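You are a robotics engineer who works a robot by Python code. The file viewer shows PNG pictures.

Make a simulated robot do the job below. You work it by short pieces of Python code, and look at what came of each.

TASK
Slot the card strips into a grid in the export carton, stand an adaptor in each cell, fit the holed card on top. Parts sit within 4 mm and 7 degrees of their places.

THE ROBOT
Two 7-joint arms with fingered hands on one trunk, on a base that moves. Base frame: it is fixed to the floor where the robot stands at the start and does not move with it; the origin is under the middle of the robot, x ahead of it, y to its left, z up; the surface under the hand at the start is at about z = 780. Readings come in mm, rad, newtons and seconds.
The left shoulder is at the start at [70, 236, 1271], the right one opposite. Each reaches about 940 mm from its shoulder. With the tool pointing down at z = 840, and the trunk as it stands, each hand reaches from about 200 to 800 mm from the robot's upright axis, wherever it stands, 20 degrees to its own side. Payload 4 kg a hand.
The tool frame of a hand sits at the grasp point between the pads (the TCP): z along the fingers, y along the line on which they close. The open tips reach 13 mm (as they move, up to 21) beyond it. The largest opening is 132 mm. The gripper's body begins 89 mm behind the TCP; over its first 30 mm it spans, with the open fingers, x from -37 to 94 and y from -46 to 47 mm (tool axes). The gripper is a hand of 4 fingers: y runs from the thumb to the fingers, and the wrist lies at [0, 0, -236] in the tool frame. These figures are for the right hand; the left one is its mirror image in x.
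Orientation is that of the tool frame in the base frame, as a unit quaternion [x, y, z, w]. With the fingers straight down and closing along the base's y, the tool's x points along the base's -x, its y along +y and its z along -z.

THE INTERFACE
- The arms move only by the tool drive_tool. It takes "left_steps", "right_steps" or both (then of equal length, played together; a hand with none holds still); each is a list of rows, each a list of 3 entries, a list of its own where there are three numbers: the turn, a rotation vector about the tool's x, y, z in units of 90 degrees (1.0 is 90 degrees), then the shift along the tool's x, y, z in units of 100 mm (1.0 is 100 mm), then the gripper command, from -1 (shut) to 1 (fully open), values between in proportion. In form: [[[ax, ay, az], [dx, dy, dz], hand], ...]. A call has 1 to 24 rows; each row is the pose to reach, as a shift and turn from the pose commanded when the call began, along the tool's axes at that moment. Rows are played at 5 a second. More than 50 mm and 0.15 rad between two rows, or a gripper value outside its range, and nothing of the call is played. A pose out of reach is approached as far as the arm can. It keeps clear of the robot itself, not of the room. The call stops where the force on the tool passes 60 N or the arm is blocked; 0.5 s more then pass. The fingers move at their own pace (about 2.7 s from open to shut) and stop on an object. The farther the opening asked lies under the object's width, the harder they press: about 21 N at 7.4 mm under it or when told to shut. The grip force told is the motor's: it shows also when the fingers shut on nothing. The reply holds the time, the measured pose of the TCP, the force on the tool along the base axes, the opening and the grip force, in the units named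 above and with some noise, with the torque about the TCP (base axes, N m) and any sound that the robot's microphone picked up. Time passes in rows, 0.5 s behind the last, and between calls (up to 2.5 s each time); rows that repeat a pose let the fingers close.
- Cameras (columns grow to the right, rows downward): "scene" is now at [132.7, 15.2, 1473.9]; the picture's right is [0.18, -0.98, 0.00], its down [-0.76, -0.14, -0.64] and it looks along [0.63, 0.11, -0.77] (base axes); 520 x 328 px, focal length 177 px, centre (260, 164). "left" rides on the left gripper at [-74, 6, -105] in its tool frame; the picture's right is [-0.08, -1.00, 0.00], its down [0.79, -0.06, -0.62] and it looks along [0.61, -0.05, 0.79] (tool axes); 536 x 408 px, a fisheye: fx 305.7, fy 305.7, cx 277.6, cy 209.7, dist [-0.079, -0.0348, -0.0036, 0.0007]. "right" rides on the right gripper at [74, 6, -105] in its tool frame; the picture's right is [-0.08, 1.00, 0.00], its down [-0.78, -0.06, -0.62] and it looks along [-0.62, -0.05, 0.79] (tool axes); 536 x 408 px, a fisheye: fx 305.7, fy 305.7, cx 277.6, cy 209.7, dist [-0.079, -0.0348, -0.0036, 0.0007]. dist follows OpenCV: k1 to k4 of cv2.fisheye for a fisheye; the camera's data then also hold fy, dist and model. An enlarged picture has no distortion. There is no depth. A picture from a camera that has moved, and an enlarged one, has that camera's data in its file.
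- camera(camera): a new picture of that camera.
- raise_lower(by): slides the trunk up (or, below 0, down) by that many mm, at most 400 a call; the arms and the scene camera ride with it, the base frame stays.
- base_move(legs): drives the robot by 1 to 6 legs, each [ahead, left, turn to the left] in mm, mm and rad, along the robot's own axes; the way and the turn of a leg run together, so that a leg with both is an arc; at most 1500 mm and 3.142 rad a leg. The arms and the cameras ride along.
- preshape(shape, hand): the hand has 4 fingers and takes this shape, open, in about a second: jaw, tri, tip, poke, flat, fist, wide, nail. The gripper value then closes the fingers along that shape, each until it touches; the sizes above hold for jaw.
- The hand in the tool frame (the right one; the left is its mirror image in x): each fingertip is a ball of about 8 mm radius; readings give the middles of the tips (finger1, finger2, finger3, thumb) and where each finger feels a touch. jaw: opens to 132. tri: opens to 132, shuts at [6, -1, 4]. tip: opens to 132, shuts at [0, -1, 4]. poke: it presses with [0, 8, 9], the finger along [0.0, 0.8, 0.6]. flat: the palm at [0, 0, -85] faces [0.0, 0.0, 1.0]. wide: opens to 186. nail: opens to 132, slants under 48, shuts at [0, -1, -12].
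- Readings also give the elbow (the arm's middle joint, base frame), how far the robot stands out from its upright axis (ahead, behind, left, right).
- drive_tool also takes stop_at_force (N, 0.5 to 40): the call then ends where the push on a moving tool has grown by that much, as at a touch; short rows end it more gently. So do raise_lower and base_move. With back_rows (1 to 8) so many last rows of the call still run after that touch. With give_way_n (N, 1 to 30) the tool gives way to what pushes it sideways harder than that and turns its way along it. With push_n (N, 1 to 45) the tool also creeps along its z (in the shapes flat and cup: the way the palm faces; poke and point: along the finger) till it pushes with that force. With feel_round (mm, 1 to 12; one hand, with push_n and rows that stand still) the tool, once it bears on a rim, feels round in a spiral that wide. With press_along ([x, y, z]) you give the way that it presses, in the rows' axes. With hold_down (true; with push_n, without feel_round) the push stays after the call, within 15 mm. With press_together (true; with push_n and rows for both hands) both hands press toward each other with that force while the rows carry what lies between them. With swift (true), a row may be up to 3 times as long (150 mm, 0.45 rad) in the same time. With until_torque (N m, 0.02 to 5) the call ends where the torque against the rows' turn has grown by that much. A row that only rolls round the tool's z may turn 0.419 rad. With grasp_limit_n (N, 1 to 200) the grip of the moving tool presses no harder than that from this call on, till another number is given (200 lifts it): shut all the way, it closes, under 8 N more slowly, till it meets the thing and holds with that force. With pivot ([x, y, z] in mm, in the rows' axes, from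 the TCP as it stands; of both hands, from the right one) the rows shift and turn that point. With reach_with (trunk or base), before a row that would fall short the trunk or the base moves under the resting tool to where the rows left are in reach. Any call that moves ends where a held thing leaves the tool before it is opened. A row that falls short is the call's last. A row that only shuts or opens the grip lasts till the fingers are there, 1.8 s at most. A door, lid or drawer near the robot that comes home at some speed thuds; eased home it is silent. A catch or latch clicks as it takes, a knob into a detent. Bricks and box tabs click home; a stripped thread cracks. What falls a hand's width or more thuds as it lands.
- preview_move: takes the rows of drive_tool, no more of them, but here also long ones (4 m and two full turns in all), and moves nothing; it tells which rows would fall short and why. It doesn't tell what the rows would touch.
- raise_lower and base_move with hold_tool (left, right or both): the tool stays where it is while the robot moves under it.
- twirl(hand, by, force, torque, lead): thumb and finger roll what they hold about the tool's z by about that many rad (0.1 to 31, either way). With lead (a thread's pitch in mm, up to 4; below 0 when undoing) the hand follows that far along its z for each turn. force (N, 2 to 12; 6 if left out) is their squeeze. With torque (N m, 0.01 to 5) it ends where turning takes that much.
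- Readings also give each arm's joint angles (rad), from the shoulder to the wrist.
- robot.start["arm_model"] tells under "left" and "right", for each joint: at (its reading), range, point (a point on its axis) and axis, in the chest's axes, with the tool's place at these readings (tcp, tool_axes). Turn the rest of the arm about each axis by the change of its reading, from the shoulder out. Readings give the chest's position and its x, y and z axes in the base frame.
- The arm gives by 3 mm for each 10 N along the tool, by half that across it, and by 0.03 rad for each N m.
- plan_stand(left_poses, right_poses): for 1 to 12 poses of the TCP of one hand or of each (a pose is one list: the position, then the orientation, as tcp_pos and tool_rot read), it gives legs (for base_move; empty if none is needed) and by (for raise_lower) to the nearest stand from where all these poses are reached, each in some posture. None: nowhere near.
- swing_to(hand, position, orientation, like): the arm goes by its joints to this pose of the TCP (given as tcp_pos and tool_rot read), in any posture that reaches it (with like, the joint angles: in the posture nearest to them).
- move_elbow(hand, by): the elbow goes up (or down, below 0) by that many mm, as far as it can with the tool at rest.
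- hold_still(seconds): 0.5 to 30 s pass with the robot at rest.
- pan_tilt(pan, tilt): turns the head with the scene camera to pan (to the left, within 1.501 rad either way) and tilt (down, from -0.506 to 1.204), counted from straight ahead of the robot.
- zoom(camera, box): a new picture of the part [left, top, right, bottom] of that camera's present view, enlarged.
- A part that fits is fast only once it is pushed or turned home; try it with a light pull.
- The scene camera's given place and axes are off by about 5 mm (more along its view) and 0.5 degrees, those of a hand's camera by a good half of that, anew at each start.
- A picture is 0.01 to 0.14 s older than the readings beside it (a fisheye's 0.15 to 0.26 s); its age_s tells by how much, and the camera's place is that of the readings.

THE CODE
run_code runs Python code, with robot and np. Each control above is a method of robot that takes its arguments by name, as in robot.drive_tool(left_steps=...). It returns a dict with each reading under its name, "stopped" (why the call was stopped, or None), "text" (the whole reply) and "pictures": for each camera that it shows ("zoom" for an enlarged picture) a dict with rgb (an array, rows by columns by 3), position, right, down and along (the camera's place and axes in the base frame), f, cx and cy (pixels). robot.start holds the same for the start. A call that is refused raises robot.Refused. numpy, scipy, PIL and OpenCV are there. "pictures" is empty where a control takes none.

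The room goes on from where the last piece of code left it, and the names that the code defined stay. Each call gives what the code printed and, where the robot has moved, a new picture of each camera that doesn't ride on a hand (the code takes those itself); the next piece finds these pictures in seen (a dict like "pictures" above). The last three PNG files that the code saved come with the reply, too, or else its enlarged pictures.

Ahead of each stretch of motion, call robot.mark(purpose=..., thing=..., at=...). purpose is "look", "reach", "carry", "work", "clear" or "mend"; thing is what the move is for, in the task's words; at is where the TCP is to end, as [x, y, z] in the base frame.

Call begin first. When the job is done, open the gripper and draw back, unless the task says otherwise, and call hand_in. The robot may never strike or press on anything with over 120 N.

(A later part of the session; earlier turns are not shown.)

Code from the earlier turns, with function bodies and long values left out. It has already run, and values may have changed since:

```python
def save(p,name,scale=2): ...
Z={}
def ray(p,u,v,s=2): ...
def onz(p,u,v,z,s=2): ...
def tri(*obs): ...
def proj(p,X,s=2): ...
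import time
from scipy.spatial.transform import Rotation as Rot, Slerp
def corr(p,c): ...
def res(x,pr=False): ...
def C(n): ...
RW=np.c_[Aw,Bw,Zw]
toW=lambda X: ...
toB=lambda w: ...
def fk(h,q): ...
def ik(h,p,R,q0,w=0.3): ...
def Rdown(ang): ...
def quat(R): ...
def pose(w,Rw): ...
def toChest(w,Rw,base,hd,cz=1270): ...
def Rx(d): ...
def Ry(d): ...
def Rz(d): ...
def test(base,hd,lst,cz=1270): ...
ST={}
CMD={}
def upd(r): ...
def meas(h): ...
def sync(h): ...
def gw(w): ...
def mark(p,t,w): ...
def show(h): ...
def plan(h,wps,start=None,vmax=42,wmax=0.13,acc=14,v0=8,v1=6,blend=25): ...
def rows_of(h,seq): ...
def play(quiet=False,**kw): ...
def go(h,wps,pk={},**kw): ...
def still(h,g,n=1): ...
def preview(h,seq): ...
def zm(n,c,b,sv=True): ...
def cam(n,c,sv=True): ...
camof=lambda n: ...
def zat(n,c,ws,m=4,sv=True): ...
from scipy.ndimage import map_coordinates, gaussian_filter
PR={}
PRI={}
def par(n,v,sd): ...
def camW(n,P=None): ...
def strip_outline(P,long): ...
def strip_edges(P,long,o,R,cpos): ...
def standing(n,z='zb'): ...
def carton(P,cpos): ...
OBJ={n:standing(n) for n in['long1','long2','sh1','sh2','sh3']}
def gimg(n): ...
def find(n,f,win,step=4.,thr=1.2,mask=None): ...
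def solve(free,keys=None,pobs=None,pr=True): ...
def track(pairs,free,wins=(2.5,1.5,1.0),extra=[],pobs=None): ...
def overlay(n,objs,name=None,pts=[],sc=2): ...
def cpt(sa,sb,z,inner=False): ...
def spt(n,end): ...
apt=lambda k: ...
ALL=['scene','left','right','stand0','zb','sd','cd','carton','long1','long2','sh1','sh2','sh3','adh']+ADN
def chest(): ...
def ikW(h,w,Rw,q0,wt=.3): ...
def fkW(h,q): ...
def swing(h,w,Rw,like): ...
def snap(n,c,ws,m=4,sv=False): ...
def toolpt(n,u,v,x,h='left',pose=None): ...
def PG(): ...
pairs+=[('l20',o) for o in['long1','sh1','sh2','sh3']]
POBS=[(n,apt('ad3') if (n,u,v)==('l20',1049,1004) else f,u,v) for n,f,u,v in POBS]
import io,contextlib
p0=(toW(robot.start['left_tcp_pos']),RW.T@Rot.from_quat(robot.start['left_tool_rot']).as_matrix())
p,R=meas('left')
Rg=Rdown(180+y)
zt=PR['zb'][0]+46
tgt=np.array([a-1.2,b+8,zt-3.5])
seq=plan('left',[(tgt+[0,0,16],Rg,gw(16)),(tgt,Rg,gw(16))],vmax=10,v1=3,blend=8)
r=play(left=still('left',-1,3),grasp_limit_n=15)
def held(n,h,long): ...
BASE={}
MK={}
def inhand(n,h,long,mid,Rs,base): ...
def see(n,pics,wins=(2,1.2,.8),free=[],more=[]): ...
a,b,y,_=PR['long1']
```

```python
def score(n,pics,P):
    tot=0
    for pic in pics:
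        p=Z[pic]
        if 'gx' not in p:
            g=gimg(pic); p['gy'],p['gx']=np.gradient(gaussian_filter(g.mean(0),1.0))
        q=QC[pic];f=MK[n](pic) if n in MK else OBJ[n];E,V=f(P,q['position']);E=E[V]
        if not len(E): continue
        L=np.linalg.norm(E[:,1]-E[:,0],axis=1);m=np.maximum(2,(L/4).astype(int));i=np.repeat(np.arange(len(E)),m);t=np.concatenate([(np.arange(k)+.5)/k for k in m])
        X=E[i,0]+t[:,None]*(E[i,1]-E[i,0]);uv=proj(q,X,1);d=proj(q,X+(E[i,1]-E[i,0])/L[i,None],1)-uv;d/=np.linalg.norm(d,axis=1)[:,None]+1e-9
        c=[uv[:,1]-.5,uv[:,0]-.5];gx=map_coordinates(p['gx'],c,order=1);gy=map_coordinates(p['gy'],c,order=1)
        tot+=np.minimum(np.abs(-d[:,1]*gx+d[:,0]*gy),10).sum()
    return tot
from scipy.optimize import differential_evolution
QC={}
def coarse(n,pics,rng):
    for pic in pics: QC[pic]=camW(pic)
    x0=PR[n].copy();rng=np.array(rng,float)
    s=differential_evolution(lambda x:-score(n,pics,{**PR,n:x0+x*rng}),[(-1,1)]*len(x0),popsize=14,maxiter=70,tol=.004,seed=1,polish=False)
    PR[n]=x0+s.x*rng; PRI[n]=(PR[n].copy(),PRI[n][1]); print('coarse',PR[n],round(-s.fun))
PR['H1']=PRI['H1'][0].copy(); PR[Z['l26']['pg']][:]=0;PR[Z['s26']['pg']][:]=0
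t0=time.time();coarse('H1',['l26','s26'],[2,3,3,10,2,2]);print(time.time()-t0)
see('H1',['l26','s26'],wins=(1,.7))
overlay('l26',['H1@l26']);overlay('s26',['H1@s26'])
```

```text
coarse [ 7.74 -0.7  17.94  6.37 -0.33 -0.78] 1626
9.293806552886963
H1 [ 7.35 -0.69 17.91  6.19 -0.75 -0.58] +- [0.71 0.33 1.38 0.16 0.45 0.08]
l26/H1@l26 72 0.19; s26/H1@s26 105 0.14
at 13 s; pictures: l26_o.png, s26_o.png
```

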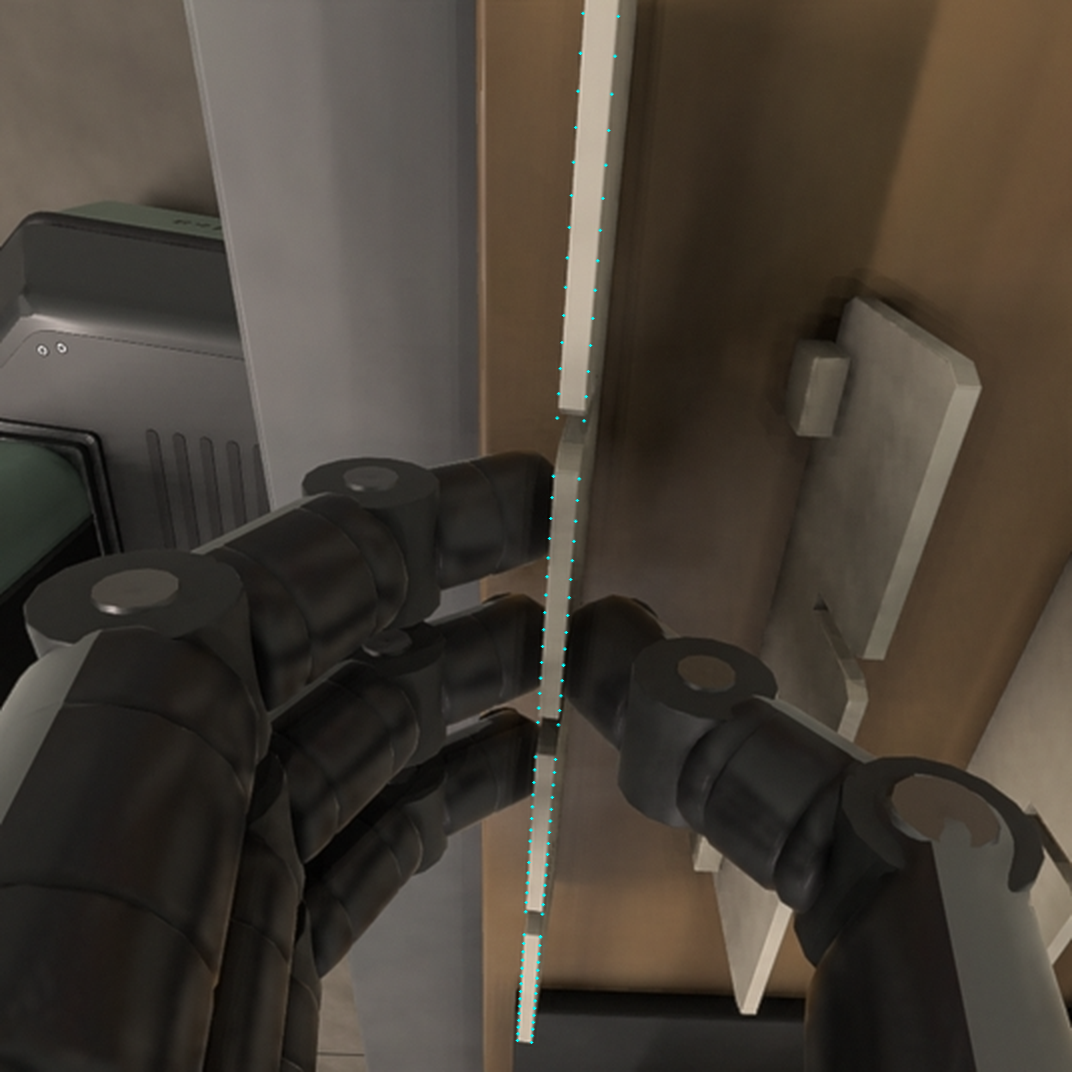

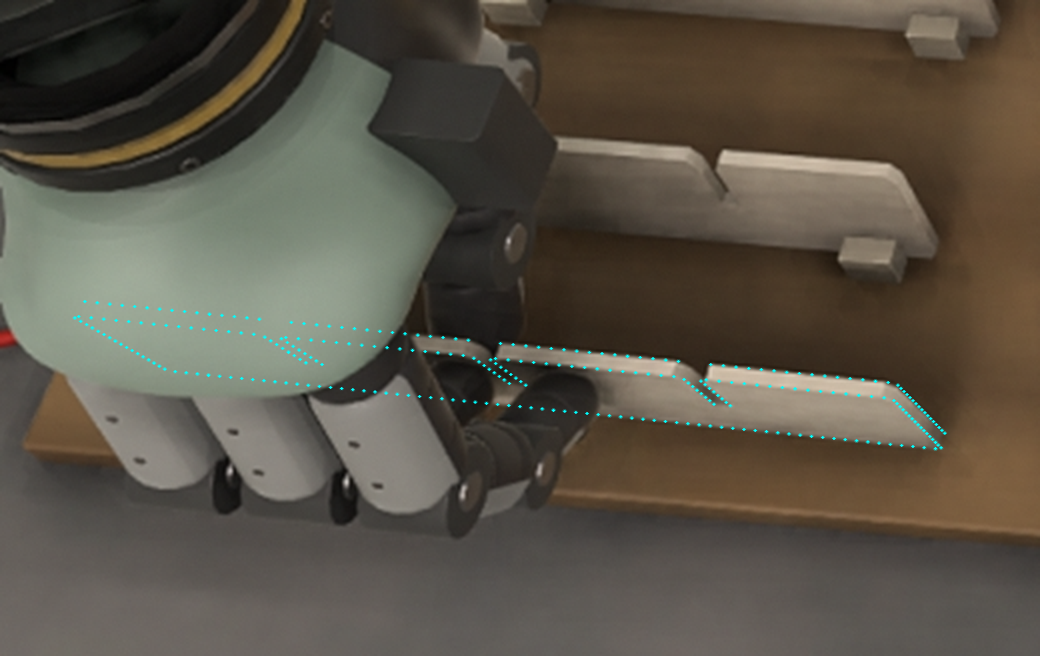

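```python
def toolfor(n,mid,Rs):
    x=PR[n]; Rh=Rot.from_rotvec(np.radians(x[3:])).as_matrix()@BASE[n]; R=Rs@Rh.T
    return np.array(mid)-R@x[:3],R
def where(n,h):
    p,R=meas(h);x=PR[n];Rs=R@Rot.from_rotvec(np.radians(x[3:])).as_matrix()@BASE[n]; return p+R@x[:3],Rs
def cart(da,db,z):
    a,b,y=PR['carton']; return Rz(y)@np.array([da,db,0.])+[a,b,z]
def rep(n,h,mid,Rs):
    m,R=where(n,h); print(n,'mid',m,'off',m-mid,'rot off',np.degrees(Rot.from_matrix(R@Rs.T).as_rotvec()))
Rs=Rz(PR['carton'][2]); p1,R1=toolfor('H1',cart(-22.5,0,884),Rs); pf,_=toolfor('H1',cart(-22.5,0,823.5),Rs)
mark('carry','long card strip',pf)
p0=CMD['left'][0]
seq=plan('left',[([p0[0],p0[1],p1[2]+6],None,-1,24),(p1+[0,0,6],R1,-1,40),(p1,R1,-1,10)],blend=28)
play(left=seq+[seq[-1]])
print(ST['left_fingertips'])
def looks(tag,h,ws,ws_scene=None):
    snap(h[0]+tag,h,ws); snap('s'+tag,'scene',ws_scene or ws)
CW=lambda z1,z2:[cart(-70,93,z1),cart(70,93,z1),cart(-70,-93,z1),cart(70,-93,z1),cart(-22,88,z2),cart(-22,-88,z2)]
looks('27','left',CW(850,908))
coarse('H1',['l27','s27'],[1.5,1.5,1.5,4,1.5,1.5])
see('H1',['l27','s27'],wins=(1,.7),more=[('l27','carton'),('s27','carton')])
rep('H1','left',cart(-22.5,0,884),Rs);print(PR[Z['l27']['pg']],PR[Z['s27']['pg']])
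overlay('l27',['H1@l27','carton']);overlay('s27',['H1@s27','carton'])
```

```text
left W[598.58 -26.83 903.1 ] err[-0.71  1.03  1.33] rot[-0.31 -0.01  0.  ] F[ 0.3 -0.9 -0.2] open 0.3 gf 14.8 q[ 1.7   0.42 -1.91  1.98 -1.24  0.09  0.04] stop=None t=16.9
  | left_touch: [[-22.6, 1.1, 4.5], [0.1, 0.4, 4.9], [23.3, 1.1, 3.8], [0.0, -2.4, 4.0]]
[[-23.1, 6.7, 5.7], [0.2, 7.3, 5.4], [22.4, 7.8, 5.2], [-0.9, -7.5, 3.2]]
coarse [ 8.83 -1.5  18.08  2.31 -0.61 -0.37] 1337
H1 [ 9.13 -1.59 18.42  2.46 -0.14 -0.28] +- [0.15 0.16 0.28 0.25 0.21 0.09]
l27/H1@l27 70 0.17; s27/H1@s27 106 0.22; l27/carton 225 0.27; s27/carton 332 0.16
H1 mid [598.07 -36.3  884.8 ] off [ 0.12 -0.87  0.8 ] rot off [-0.91  3.71 -0.3 ]
[ 0.1   0.1  -0.17 -0.06 -0.03  0.05] [ 0.02  0.01 -0.12 -0.01  0.    0.01]
at 17 s; pictures: scene, l27_o.png, s27_o.png
```

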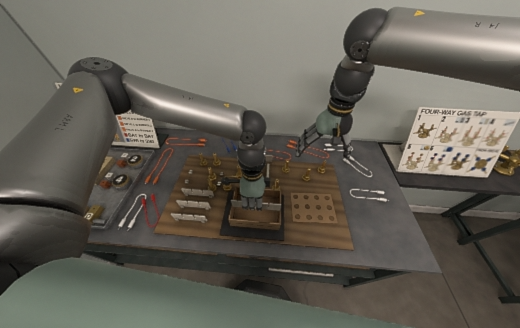

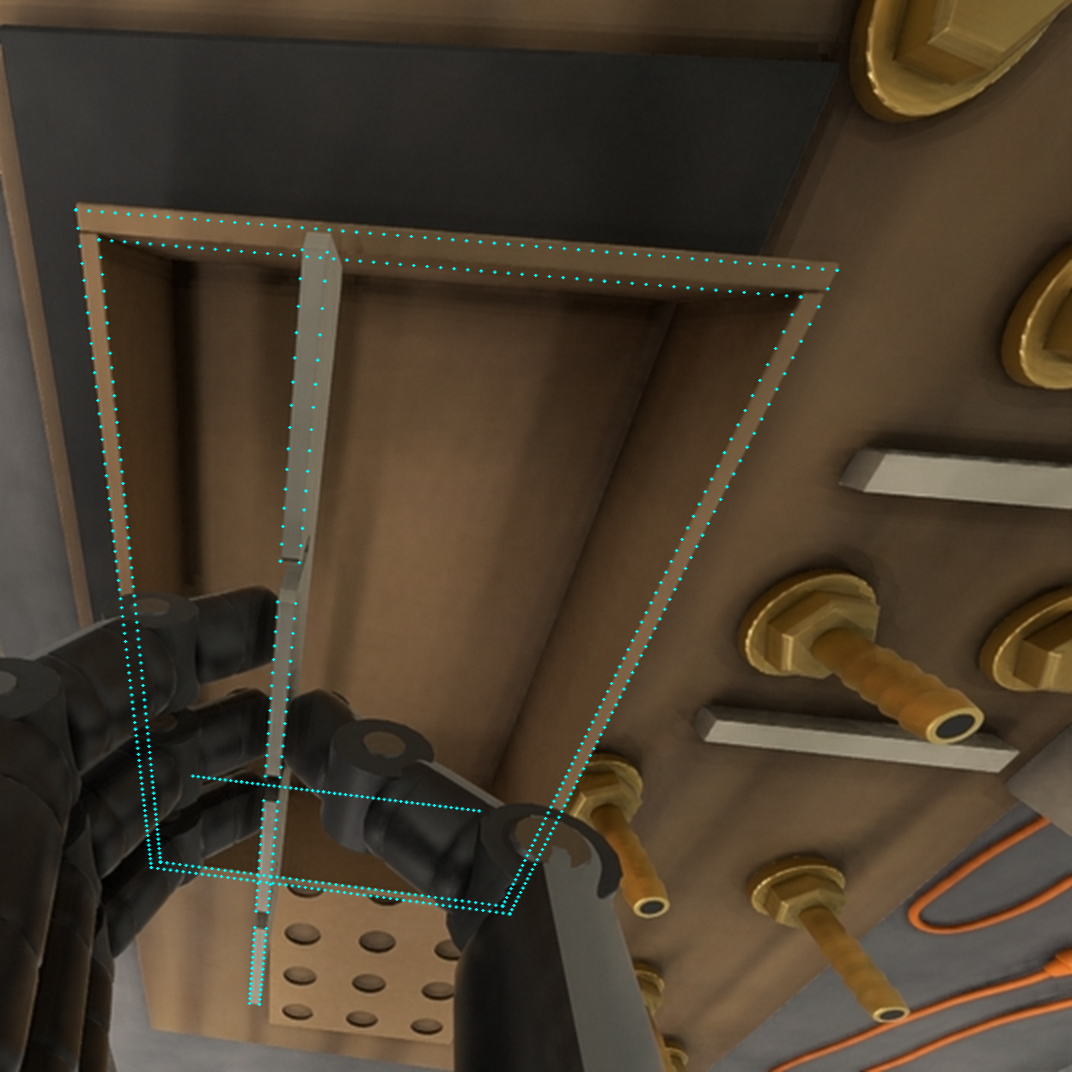

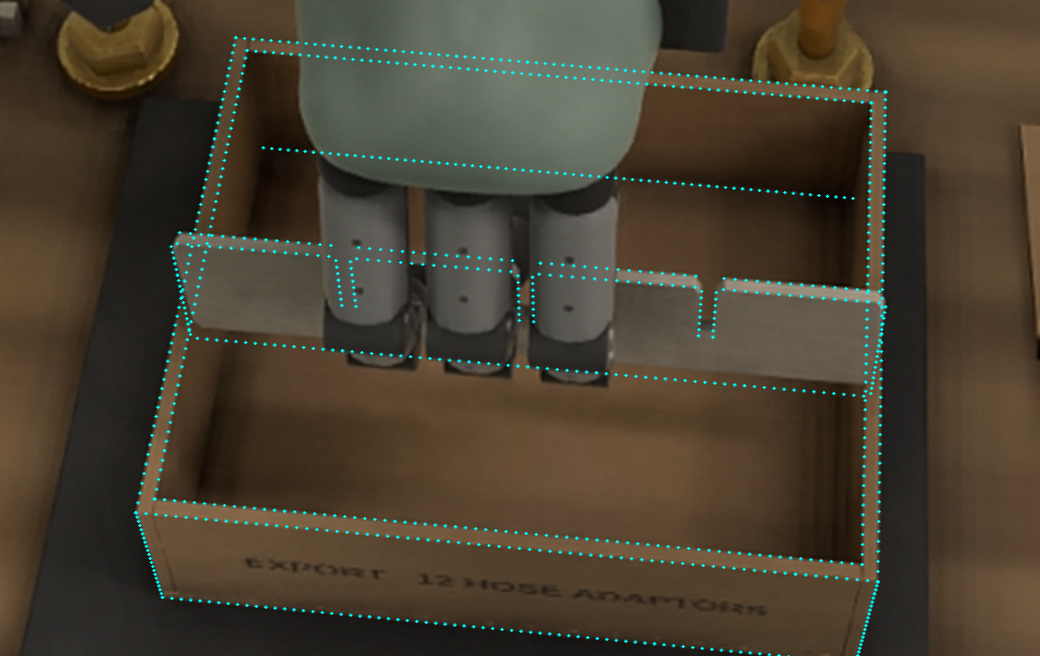

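```python
def strip_edges(P,long,o,R,cpos):
    O=strip_outline(P,long);t=P['sd'][1];H=P['sd'][0]; cl=R.T@(cpos-o); sg=1 if cl[0]>0 else -1
    A=O;B=np.roll(O,-1,0);d=B-A;nr=np.c_[d[:,1],-d[:,0]]
    outer=(np.abs(d[:,1])<1e-6)&((A[:,1]<1e-6)|(A[:,1]>H-1e-6))|(np.abs(A[:,0])>O[:,0].max()-1e-6)
    facing=(nr*(cl[1:]-A)).sum(1)>0;big=np.linalg.norm(d,axis=1)>8
    E=np.zeros((len(O),2,2,3));V=np.zeros((len(O),2),bool)
    for k,s in enumerate((-1,1)):
        E[:,k,:,0]=s*t/2;E[:,k,0,1:]=A;E[:,k,1,1:]=B
        V[:,k]=big&((facing&outer)|((s==sg)&((abs(cl[0])>25)|(outer&(abs(cl[0])>6)))))
    return E.reshape(-1,2,3)@R.T+o,V.ravel()
PR['H1']=np.array([8,-1.3,18,8,-.3,-.4]);PRI['H1']=(PR['H1'].copy(),PRI['H1'][1])
for k in ['l27','s27']: PR[Z[k]['pg']][:]=0
coarse('H1',['l27','s27'],[2,1.5,1.5,3,1,1])
pairs+=[('l27','carton'),('s27','carton'),('l25','long1')]
for pic in['l27','s27']: OBJ['H1@'+pic]=MK['H1'](pic)
hp=[('l27','H1@l27'),('s27','H1@s27')]
def quiet_solve(*a,**k):
    b=io.StringIO()
    with contextlib.redirect_stdout(b): track(*a,**k)
    L=b.getvalue().strip().split('\n'); print('\n'.join(l for l in L[:-1] if not l.startswith('ad'))); return L[-1]
o=quiet_solve(hp+pairs[-3:],ALL+PG()+['H1'],wins=(1.2,.8),extra=pairs[:-3]); print(o[:200])
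rep('H1','left',cart(-22.5,0,884),Rz(PR['carton'][2]));print(PR[Z['l27']['pg']],PR[Z['s27']['pg']])
overlay('l27',['H1@l27','carton']);overlay('s27',['H1@s27','carton'])
```

```text
coarse [ 8.95 -2.8  17.14  6.42 -0.15 -0.17] 1793
scene [ 1.44  5.95  2.36  0.33  0.77 -0.22] +- [0.91 1.05 1.29 0.03 0.08 0.07]
left [ 0.28  2.45  5.42  0.25  0.01 -0.09] +- [0.35 0.89 1.09 0.06 0.08 0.08]
right [-3.88  1.72 -5.58 -0.07  0.06 -0.25] +- [0.71 1.21 1.21 0.1  0.11 0.11]
stand0 [-1.33 -0.33 -0.02] +- [0.2  0.25 0.02]
zb [787.81] +- [1.38]
sd [ 45.93   3.13  45.18   3.61   1.65 176.48 131.19] +- [0.12 0.03 0.06 0.08 0.08 0.23 0.18]
cd [185.79 140.87   3.91 797.91 800.63 855.12] +- [0.24 0.19 0.04 1.37 1.37 1.35]
carton [620.25 -35.53  -0.2 ] +- [0.42 0.35 0.09]
long1 [519.38 228.41  -0.87   0.  ] +- [0.35 0.36 0.09 0.07]
long2 [894.83  -0.42   0.4    0.03] +- [0.51 0.53 0.12 0.18]
sh1 [562.7  219.01   0.42  -0.11] +- [0.33 0.32 0.1  0.12]
sh2 [618.02 219.34   0.44  -0.15] +- [0.31 0.3  0.1  0.09]
sh3 [673.26 219.67   0.44   0.03] +- [0.31 0.31 0.1  0.11]
H1 [ 9.13 -3.18 18.36  6.8  -0.12 -0.22] +- [0.38 0.4  1.37 0.14 0.2  0.12]
l27/H1@l27 118 0.17; s27/H1@s27 121 0.15; l27/carton 223 0.23; s27/carton 332 0.17; l25/long1 121 0.15; s10/long1 174 0.13; s10/sh1 122 0.15; s10/sh2 126 0.14; l11/long1 165 0.10; l11/sh1 122 0.12; l1
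H1 mid [599.65 -36.33 884.68] off [ 1.91 -0.88  0.68] rot off [-0.97 -0.62 -0.29]
[ 0.01  0.06 -0.07 -0.05 -0.07  0.03] [ 0.01  0.05 -0.07 -0.01  0.    0.01]
at 17 s; pictures: l27_o.png, s27_o.png
```

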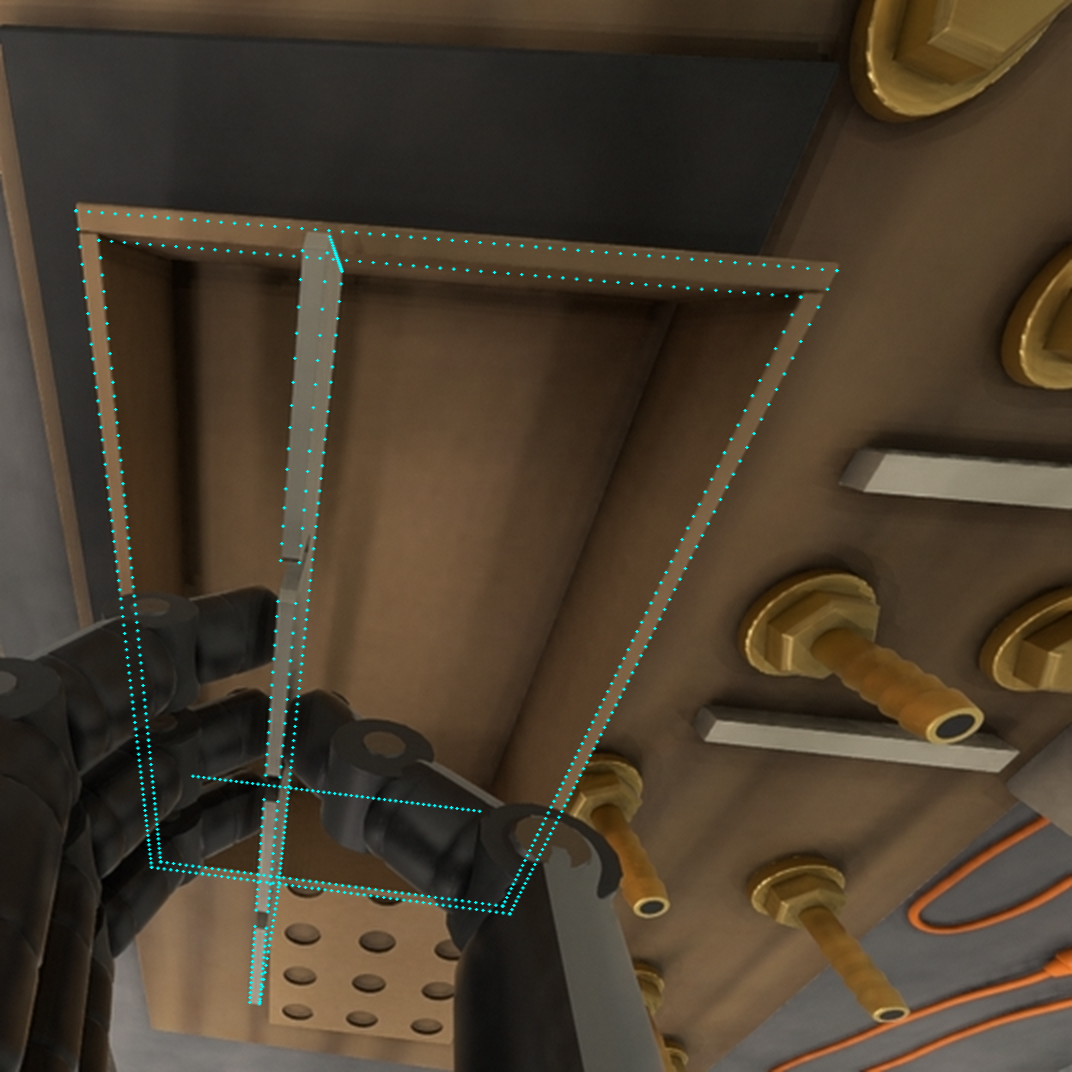

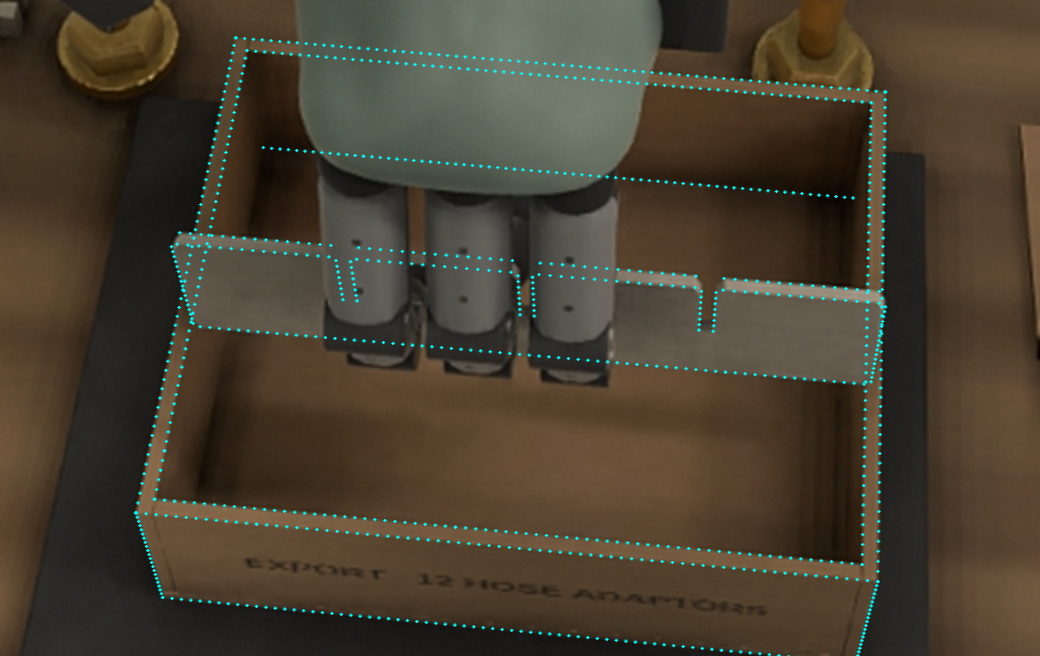

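```python
def onzW(n,u,v,z):
    o,d=ray(camW(n),u,v);return o+d*(z-o[2])/d[2]
m,R=where('H1','left');print('ends bottom',m+R@[0,88,-23],m+R@[0,-88,-23],'top',m+R@[0,86.5,23])
print('inner left rim by hand cam',onzW('l27',316,251,855.1),onzW('l27',600,275,855.1),'outer',onzW('l27',316,222,855.1),'model',cart(-22,89,855),cart(-22,-89,855))
snap('l28','left',[cart(-45,95,855),cart(0,70,855),cart(-22,88,908)],m=2)
snap('s28','scene',[cart(-45,95,855),cart(0,60,855),cart(-22,88,908)],m=2)
snap('s29','scene',[cart(-45,-95,855),cart(0,-60,855),cart(-22,-88,908)],m=2)
for p in['l28','s28','s29']:
    OBJ['H1@'+p]=MK['H1'](p);overlay(p,['H1@'+p,'carton'])
```

```text
ends bottom [600.66  51.27 860.2 ] [ 599.14 -124.7   863.17] top [600.15  50.55 906.22]
inner left rim by hand cam [596.65  54.51 855.1 ] [650.15  54.16 855.1 ] outer [596.25  58.48 855.1 ] model [598.56  53.55 855.  ] [ 597.93 -124.45  855.  ]
at 17 s; pictures: l28_o.png, s28_o.png, s29_o.png
```

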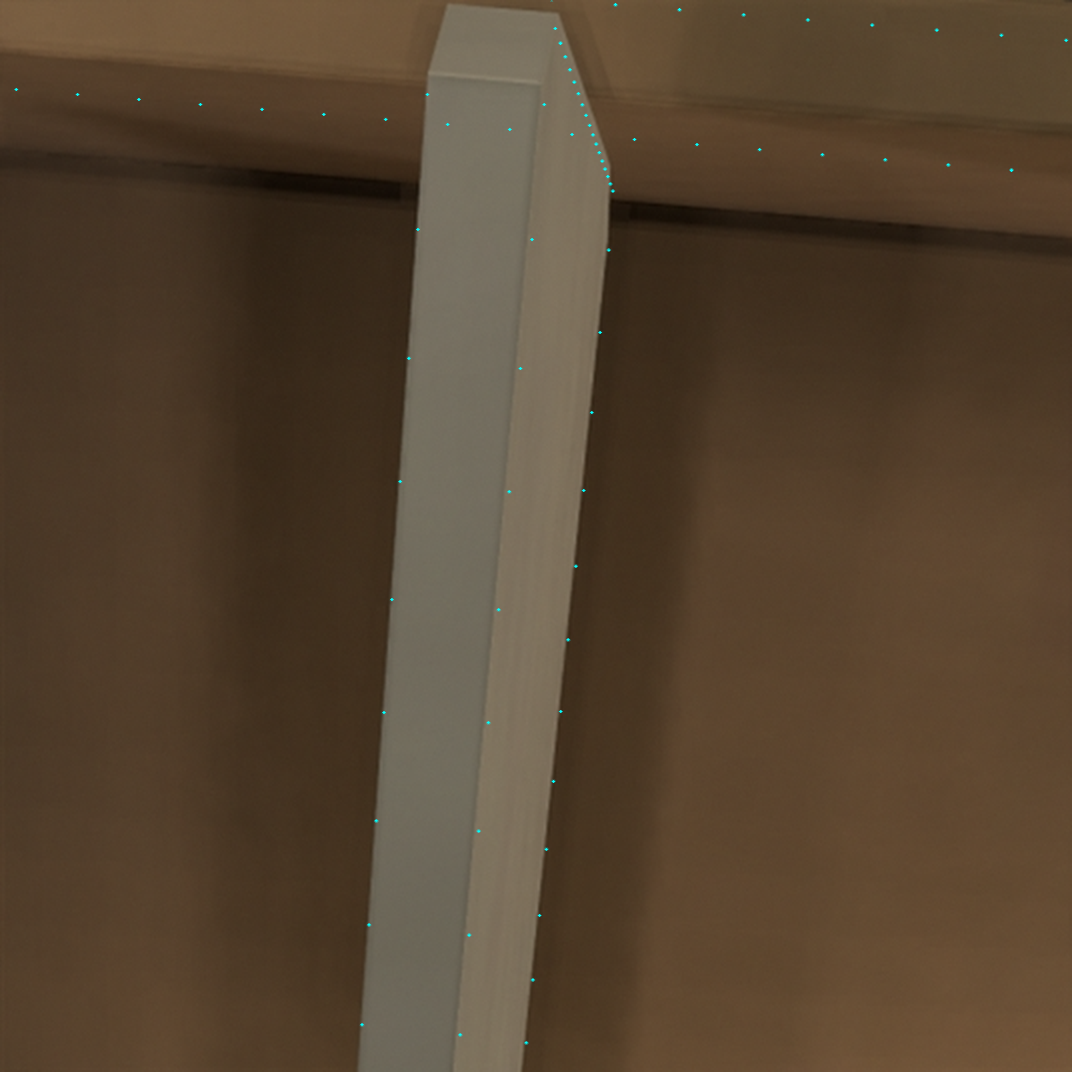

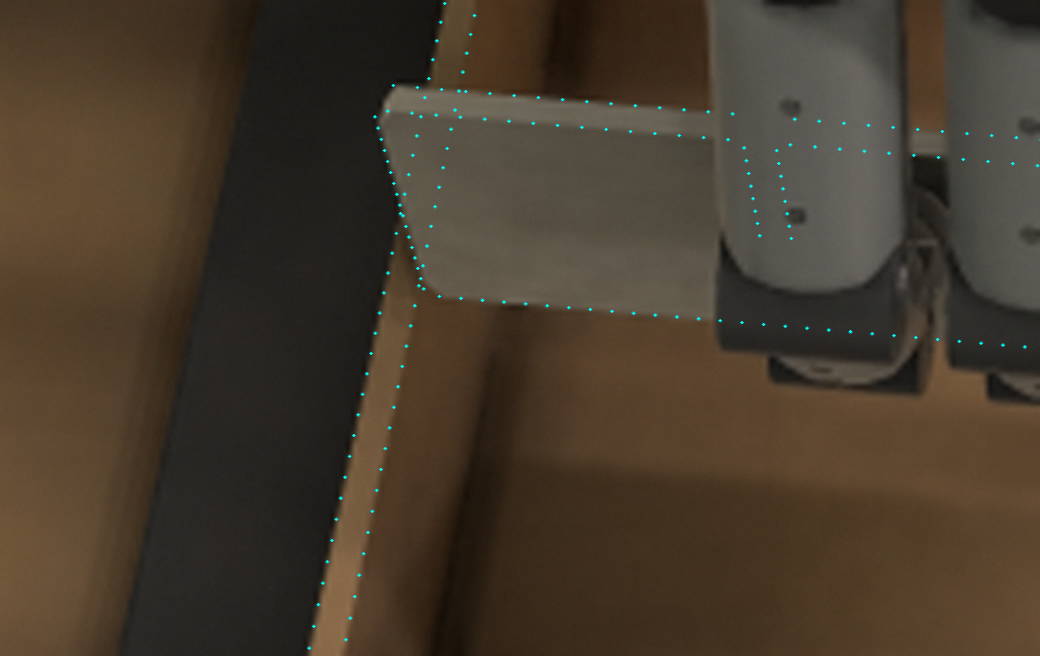

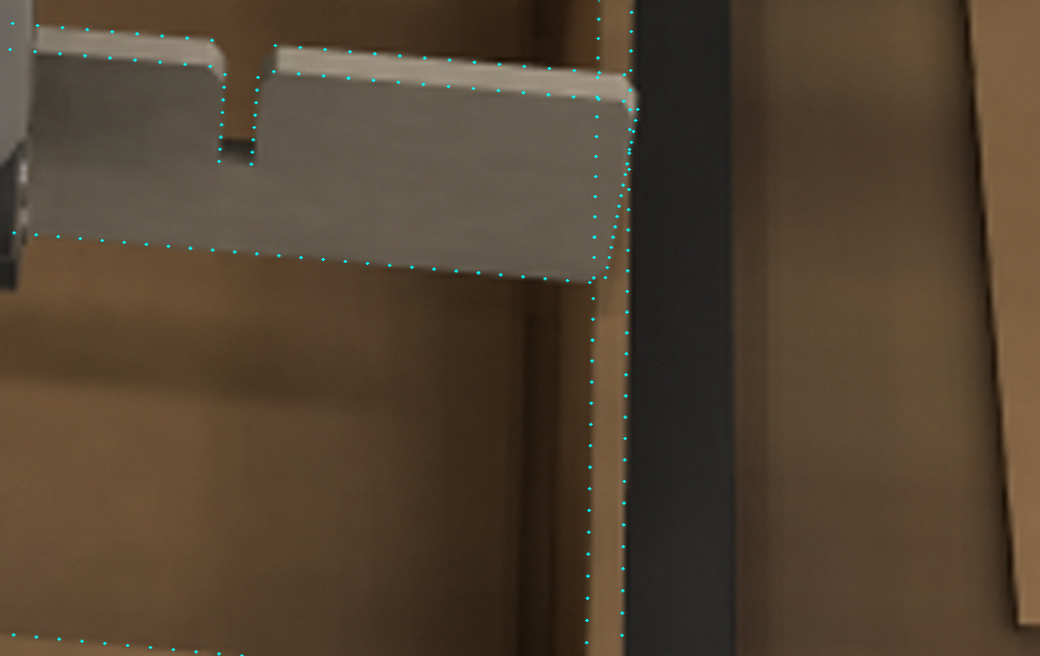

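```python
def aim(n,h,mid,Rs):
    """command that takes the strip from where it is seen to (mid,Rs), as a change of the present command"""
    p,R=toolfor(n,mid,Rs); pm,Rm=meas(h); return CMD[h][0]+(p-pm),R@Rm.T@CMD[h][1]
Rs=Rz(PR['carton'][2]); zf=PR['cd'][4]
pa,Ra=aim('H1','left',cart(-22.5,0,881),Rs); pb,_=aim('H1','left',cart(-22.5,0,zf+23+2.5),Rs)
seq=plan('left',[(pa,Ra,-1,2),(pa-[0,0,8],Ra,-1,3),(pb,Ra,-1,5)],v0=2,v1=2,blend=1)
print(len(seq))
r=play(left=seq+[seq[-1]],stop_at_force=4)
looks('30','left',CW(845,855))
see('H1',['l30','s30'],wins=(1.2,.8),more=[('l30','carton'),('s30','carton')])
rep('H1','left',cart(-22.5,0,zf+23),Rs);print(PR[Z['l30']['pg']],PR[Z['s30']['pg']])
overlay('l30',['H1@l30','carton']);overlay('s30',['H1@s30','carton'])
```

```text
16
left W[596.81 -27.74 843.5 ] err[-0.72 -0.44  0.11] rot[-0.1   0.12  0.06] F[-0.22  0.36  0.1 ] open 0.0 gf 15.0 q[ 1.6   0.38 -1.99  1.89 -1.17  0.02 -0.  ] stop=None t=20.5
  | left_touch: [[-22.9, 0.6, 4.3], [0.2, 1.3, 4.5], [22.7, 1.8, 3.6], [0.2, -2.4, 3.6]]
H1 [ 7.97 -2.59 16.69  6.53  0.2  -0.52] +- [0.15 0.15 0.3  0.16 0.23 0.09]
l30/H1@l30 123 0.12; s30/H1@s30 119 0.23; l30/carton 207 0.35; s30/carton 352 0.19
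H1 mid [597.32 -35.69 826.61] off [-0.43 -0.24  2.99] rot off [-0.09  0.4   0.37]
[ 0.21 -0.24  0.29  0.07 -0.04  0.07] [-0.29 -0.   -0.1  -0.01 -0.02  0.04]
at 21 s; pictures: scene, l30_o.png, s30_o.png
```

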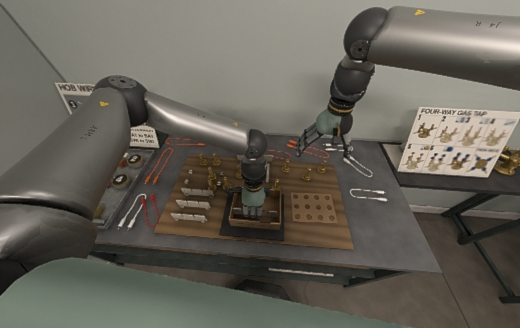

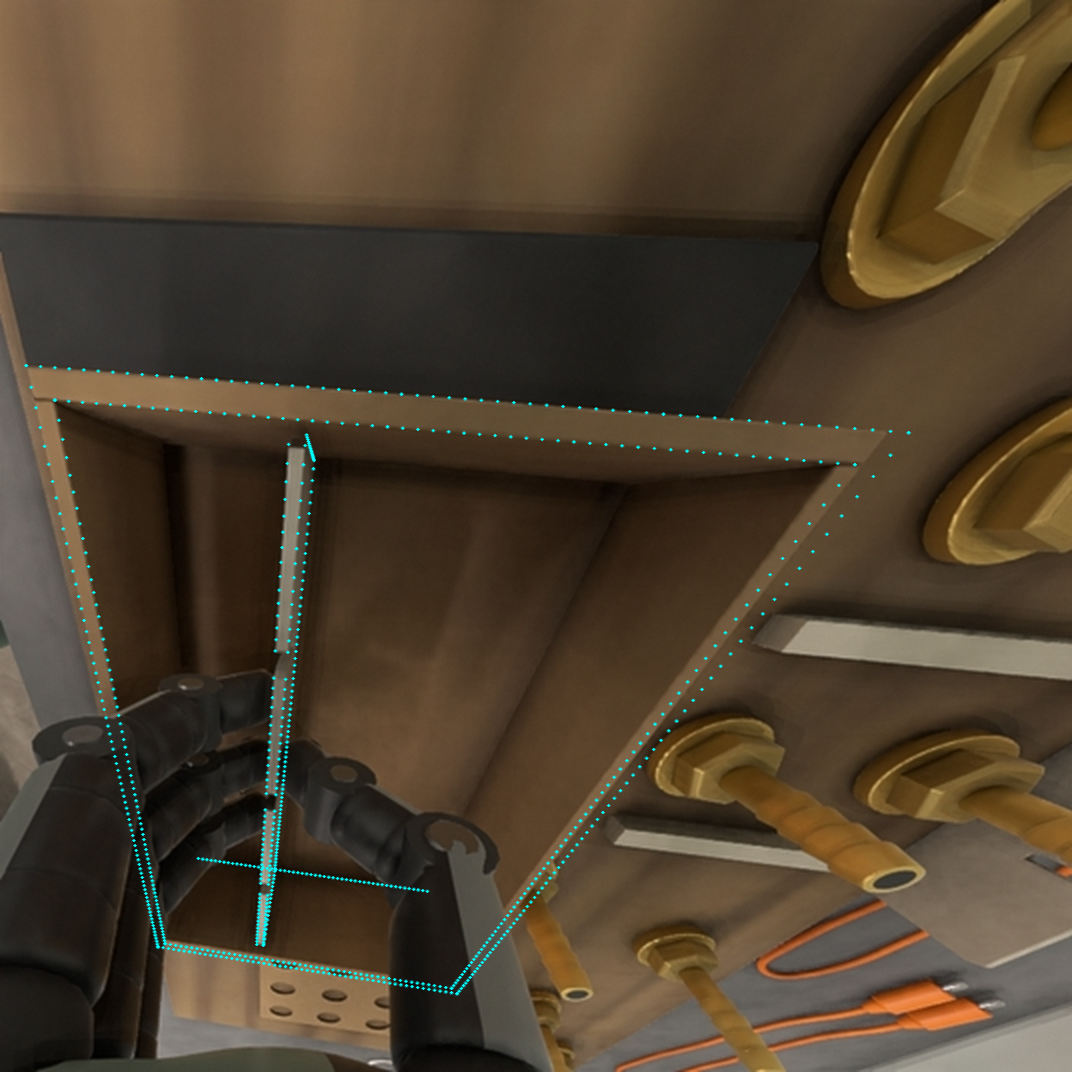

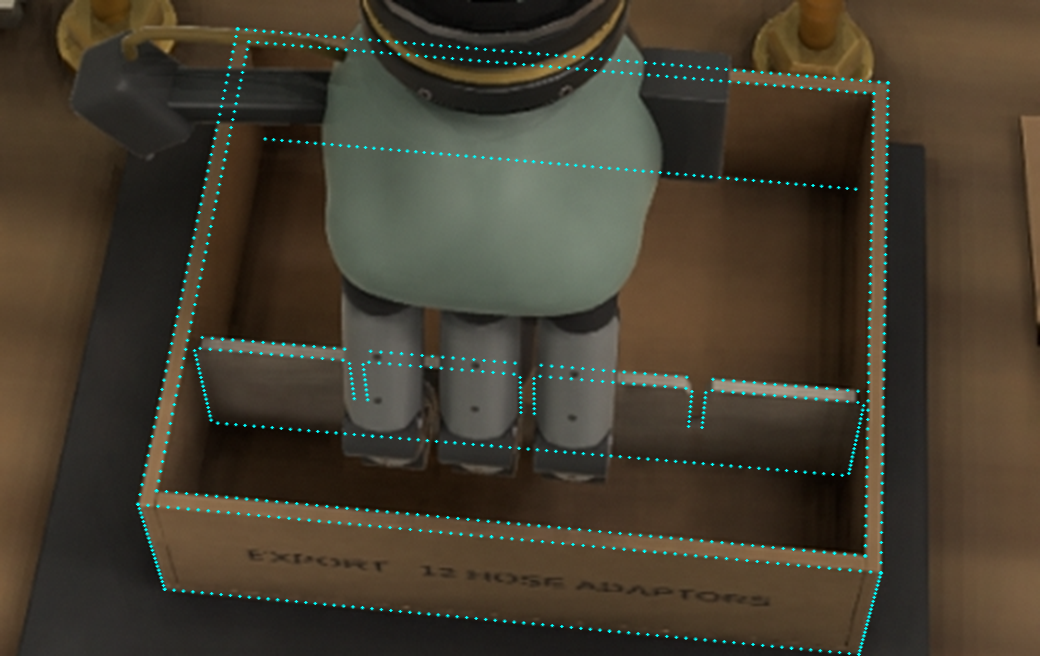

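```python
def loosen(pic,sp=1.5,sr=.2):
    g=Z[pic]['pg']; PRI[g]=(np.zeros(6),np.array([sp]*3+[sr]*3)); return g
def camerr(pic):
    q=camW(pic);P=dict(PR);P[Z[pic]['pg']]=np.zeros(6);q0=camW(pic,P)
    M=np.c_[q['right'],q['down'],q['along']];M0=np.c_[q0['right'],q0['down'],q0['along']]
    return q['position']-q0['position'],np.degrees(Rot.from_matrix(M@M0.T).as_rotvec())
po30=[('l30',cpt(1,1,'top'),887,432),('l30',cpt(1,1,'top',1),837,465),('l30',cpt(-1,1,'top'),29,366),('l30',cpt(-1,1,'top',1),54,400),('l30',apt('ad8'),893,881),('l30',apt('ad9'),576,993)]
po27=[('l27',cpt(1,1,'top'),837,262),('l27',cpt(-1,1,'top'),78,204),('l27',cpt(-1,1,'top',1),98,235),('l27',apt('ad8'),956,725),('l27',apt('ad9'),651,907),('l27',apt('ad10'),889,1015)]
for pic,po in [('l30',po30),('l27',po27)]:
    g=loosen(pic,3,.4); solve([g],[],po); track([(pic,'carton')],[g],wins=(.8,.6),pobs=po); print(pic,camerr(pic))
for pic in ['l26','l27','l30','l25','l20']:
    p,R=Z[pic]['tool']['left']; print(pic,R.T@(toW(Z[pic]['position'])-p),R.T@toW(Z[pic]['along'])*100)
```

```text
l30/carton 272 0.16
l30 (array([ 1.43, -0.27,  1.46]), array([ 0.07,  0.06, -0.08]))

l27/carton 250 0.14; l27/(837, 262) 2 2.00; l27/(889, 1015) 2 2.27
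l27 (array([-0.11, -1.78,  0.19]), array([ 0.19, -0.02, -0.02]))
l26 [ -75.51    6.11 -102.88] [61.44 -4.66 78.76]
l27 [ -73.86    3.88 -103.21] [61.35 -4.83 78.82]
l30 [ -74.43    4.78 -104.39] [61.6  -4.75 78.64]
l25 [ -75.33    5.88 -102.91] [61.34 -4.54 78.85]
l20 [ -75.01    5.98 -102.92] [61.45 -4.56 78.77]
at 21 s; pictures: none, as the robot has not moved
```

```python
for k in PG():
    if 'scene' not in k: PRI[k]=(np.zeros(6),np.array([1.,1,1,.12,.12,.12]))
def snap(n,c,ws,m=4,sv=False):
    p=zat(n,c,ws,m,sv); g=f"pg_{c}_{ST['clock']}"
    if g not in PR: par(g,np.zeros(6),[1,1,1,.12,.12,.12] if c!='scene' else [.4,.4,.4,.04,.04,.04])
    p['pg']=g; p['tool']={h:meas(h) for h in['left','right']}; return p
POBS+=po30+po27; pairs+=[('l30','carton'),('s30','carton')]
PRI['sd']=(np.array([46,3,45,3.6,1.5,175.5,130.5]),np.array([1,.2,.02,.3,.3,1,1]))
hp=[('l30','H1@l30'),('s30','H1@s30')]
o=quiet_solve(hp+pairs[-2:],ALL+PG()+['H1'],wins=(1.0,.7),extra=pairs[:-2]); print(o[:200])
zf=PR['cd'][4];Rs=Rz(PR['carton'][2]);rep('H1','left',cart(-22.5,0,zf+23),Rs)
for pic in['l1','l11','l20','l25','l27','l30','r1','r12']: print(pic,*camerr(pic))
overlay('l30',['H1@l30','carton'])
```

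```text
scene [ 0.35  5.84  5.07  0.3   0.78 -0.19] +- [1.23 1.13 1.4  0.03 0.1  0.1 ]
left [ 0.83  2.66  5.38  0.29 -0.01 -0.09] +- [0.65 1.01 1.2  0.07 0.1  0.11]
right [-1.83  1.12 -4.3  -0.01  0.07 -0.23] +- [1.09 1.44 1.45 0.12 0.13 0.14]
stand0 [-0.63 -0.25 -0.01] +- [0.24 0.38 0.02]
zb [788.73] +- [1.39]
sd [ 45.7    3.12  45.     3.61   1.64 175.63 130.59] +- [0.12 0.03 0.02 0.08 0.08 0.25 0.19]
cd [184.99 140.18   3.88 798.58 801.3  855.64] +- [0.25 0.2  0.03 1.39 1.39 1.37]
carton [620.31 -34.45  -0.2 ] +- [0.71 0.64 0.13]
long1 [519.99 228.35  -0.89   0.02] +- [0.68 0.71 0.13 0.08]
long2 [893.47   0.39   0.36   0.05] +- [0.75 0.82 0.16 0.18]
sh1 [563.11 218.97   0.4   -0.07] +- [0.66 0.67 0.14 0.12]
sh2 [618.19 219.3    0.41  -0.12] +- [0.65 0.63 0.14 0.09]
sh3 [673.13 219.62   0.41   0.07] +- [0.65 0.63 0.14 0.12]
H1 [ 6.63 -3.75 17.73  6.54  0.04 -0.57] +- [0.66 0.72 1.4  0.17 0.23 0.16]
l30/H1@l30 121 0.15; s30/H1@s30 126 0.20; l30/carton 274 0.16; s30/carton 352 0.18; s10/long1 174 0.12; s10/sh1 122 0.13; s10/sh2 126 0.14; l11/long1 165 0.10; l11/sh1 122 0.10; l11/sh2 104 0.13; a/lo
H1 mid [598.35 -34.35 825.44] off [0.54 0.01 1.14] rot off [0.07 0.38 0.41]
l1 [ 0.21  0.08 -0.54] [ 0.01 -0.08 -0.01]
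l11 [-0.21  0.56 -2.04] [ 0.02  0.07 -0.07]
l20 [ 0.31 -0.41  0.7 ] [-0.06 -0.05  0.07]
l25 [ 0.11 -0.02  0.25] [-0.01 -0.01  0.09]
l27 [-0.37 -0.74 -0.13] [ 0.09  0.02 -0.02]
l30 [0.91 0.63 1.42] [ 0.01  0.01 -0.06]
r1 [-1.16  0.11  0.62] [0.02 0.03 0.06]
r12 [ 0.94 -0.1  -0.17] [-0.03 -0.03 -0.02]
at 21 s; pictures: l30_o.png
```

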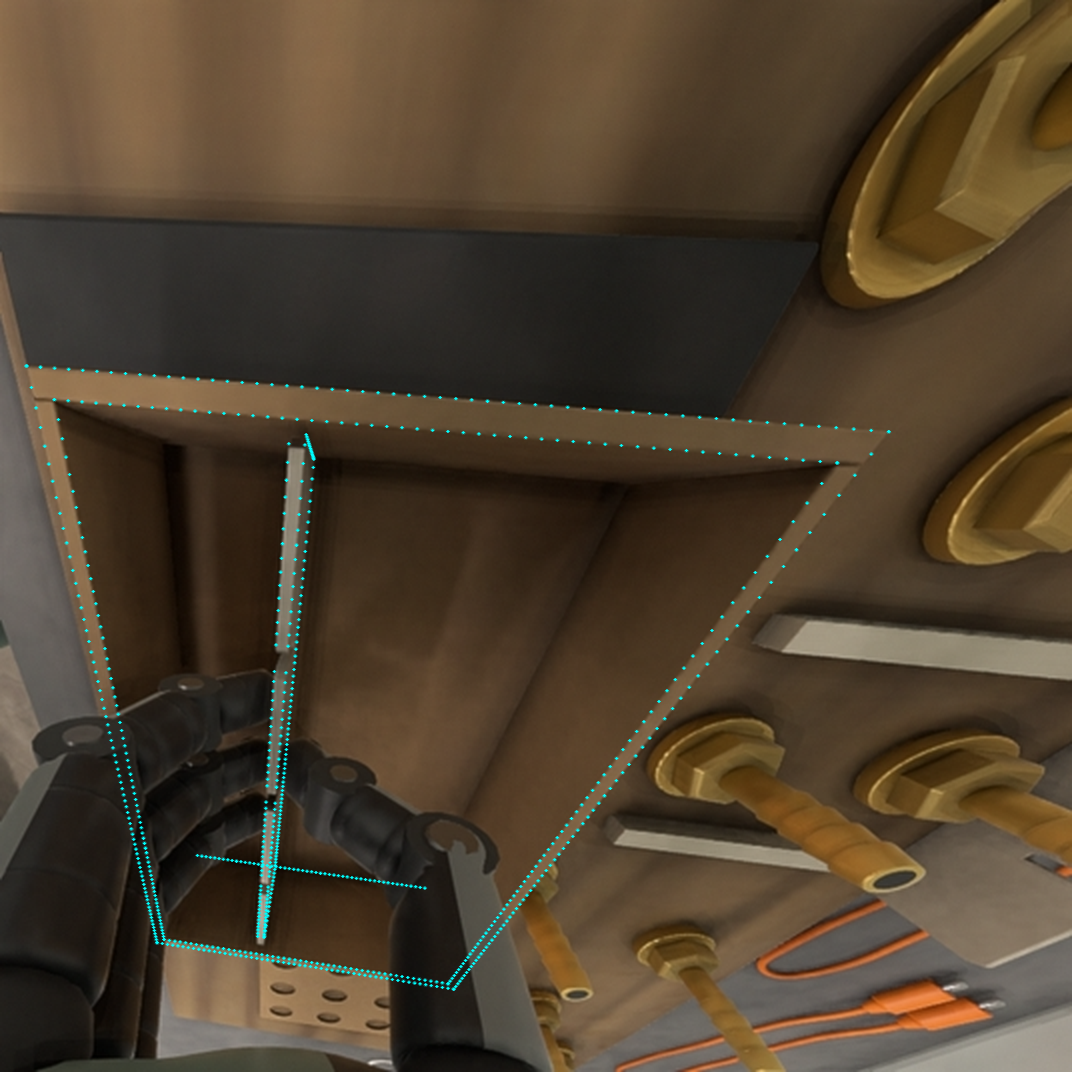

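```python
pb,Rb=aim('H1','left',cart(-22.4,0,zf+23-1.5),Rs@Ry(.3))
p0=CMD['left'][0].copy()
seq=[(np.r_[pb[:2],z],Rb,-1) for z in np.linspace(p0[2],pb[2],6)[1:]]
r=play(left=seq+[seq[-1]]*2,stop_at_force=3); print(r['text'].split('left_joint')[0])
```

```text
left W[596.03 -27.55 841.6 ] err[-1.08 -0.27  0.86] rot[-0.05  0.36 -0.1 ] F[-0.48 -0.29  0.4 ] open 0.0 gf 15.3 q[ 1.6   0.37 -1.99  1.89 -1.17  0.02 -0.01] stop=None t=22.1
  | left_touch: [[-23.1, 0.7, 4.1], [-0.1, 1.3, 3.4], [23.7, 1.1, 3.7], [0.2, -2.1, 3.8]]
clock: 22.1
left_tcp_pos: [585.6, 114.4, 841.6]
left_tool_rot: [0.78, -0.623, -0.039, 0.048]
left_wrist_force: [-0.4, -0.4, 0.4]
left_mean force: [0.05, 0.4, 1.69]
left_ft_torque: [0.01, -0.01, 0.0]
left_opening: 0.0
left_gripper_force: 15.3
left_shape: jaw
left_fingertips: [[-23.1, 6.7, 5.7], [0.2, 7.3, 5.4], [22.4, 7.8, 5.2], [0.1, -9.6, 3.7]]
left_touch: [[-23.1, 0.7, 4.1], [-0.1, 1.3, 3.4], [23.7, 1.1, 3.7], [0.2, -2.1, 3.8]]
at 22 s; pictures: scene
```

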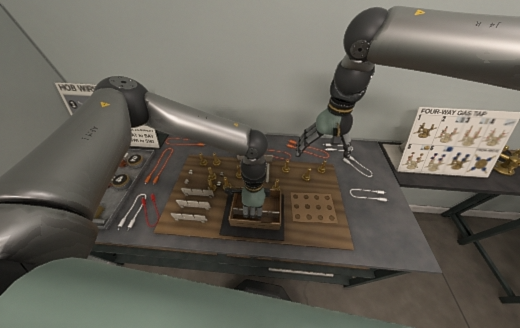

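```python
def instand(n,row):
    par(n,[*cart(row,0,0)[:2],PR['carton'][2],0],[3,2,2,4]); OBJ[n]=standing(n,'floor')
instand('lA',-22.5)
looks('31','left',CW(845,855))
def fitin(ns,pics,wins=(1.2,.8),free=[]):
    track([(p,o) for p in pics for o in ns+['carton']],ns+free+list({Z[p]['pg'] for p in pics}),wins=wins,pobs=[])
    for n in ns: print(n,'in carton',Rz(-PR['carton'][2])[:2,:2]@(PR[n][:2]-PR['carton'][:2]),'yaw',round(PR[n][2]-PR['carton'][2],2),'tilt',round(PR[n][3],2))
M=np.c_[[Z['l30'][k] for k in['right','down','along']]]
PR[Z['l31']['pg']]=PR[Z['l30']['pg']].copy()
fitin(['lA'],['l31','s31'])
overlay('l31',['lA','carton'])
```

```text
lA [597.42 -34.31  -0.32   0.31] +- [0.12 0.13 0.07 0.17]
l31/lA 123 0.17; l31/carton 264 0.22; s31/lA 124 0.22; s31/carton 351 0.20
lA in carton [-22.89   0.05] yaw -0.11 tilt 0.31
at 22 s; pictures: l31_o.png
```

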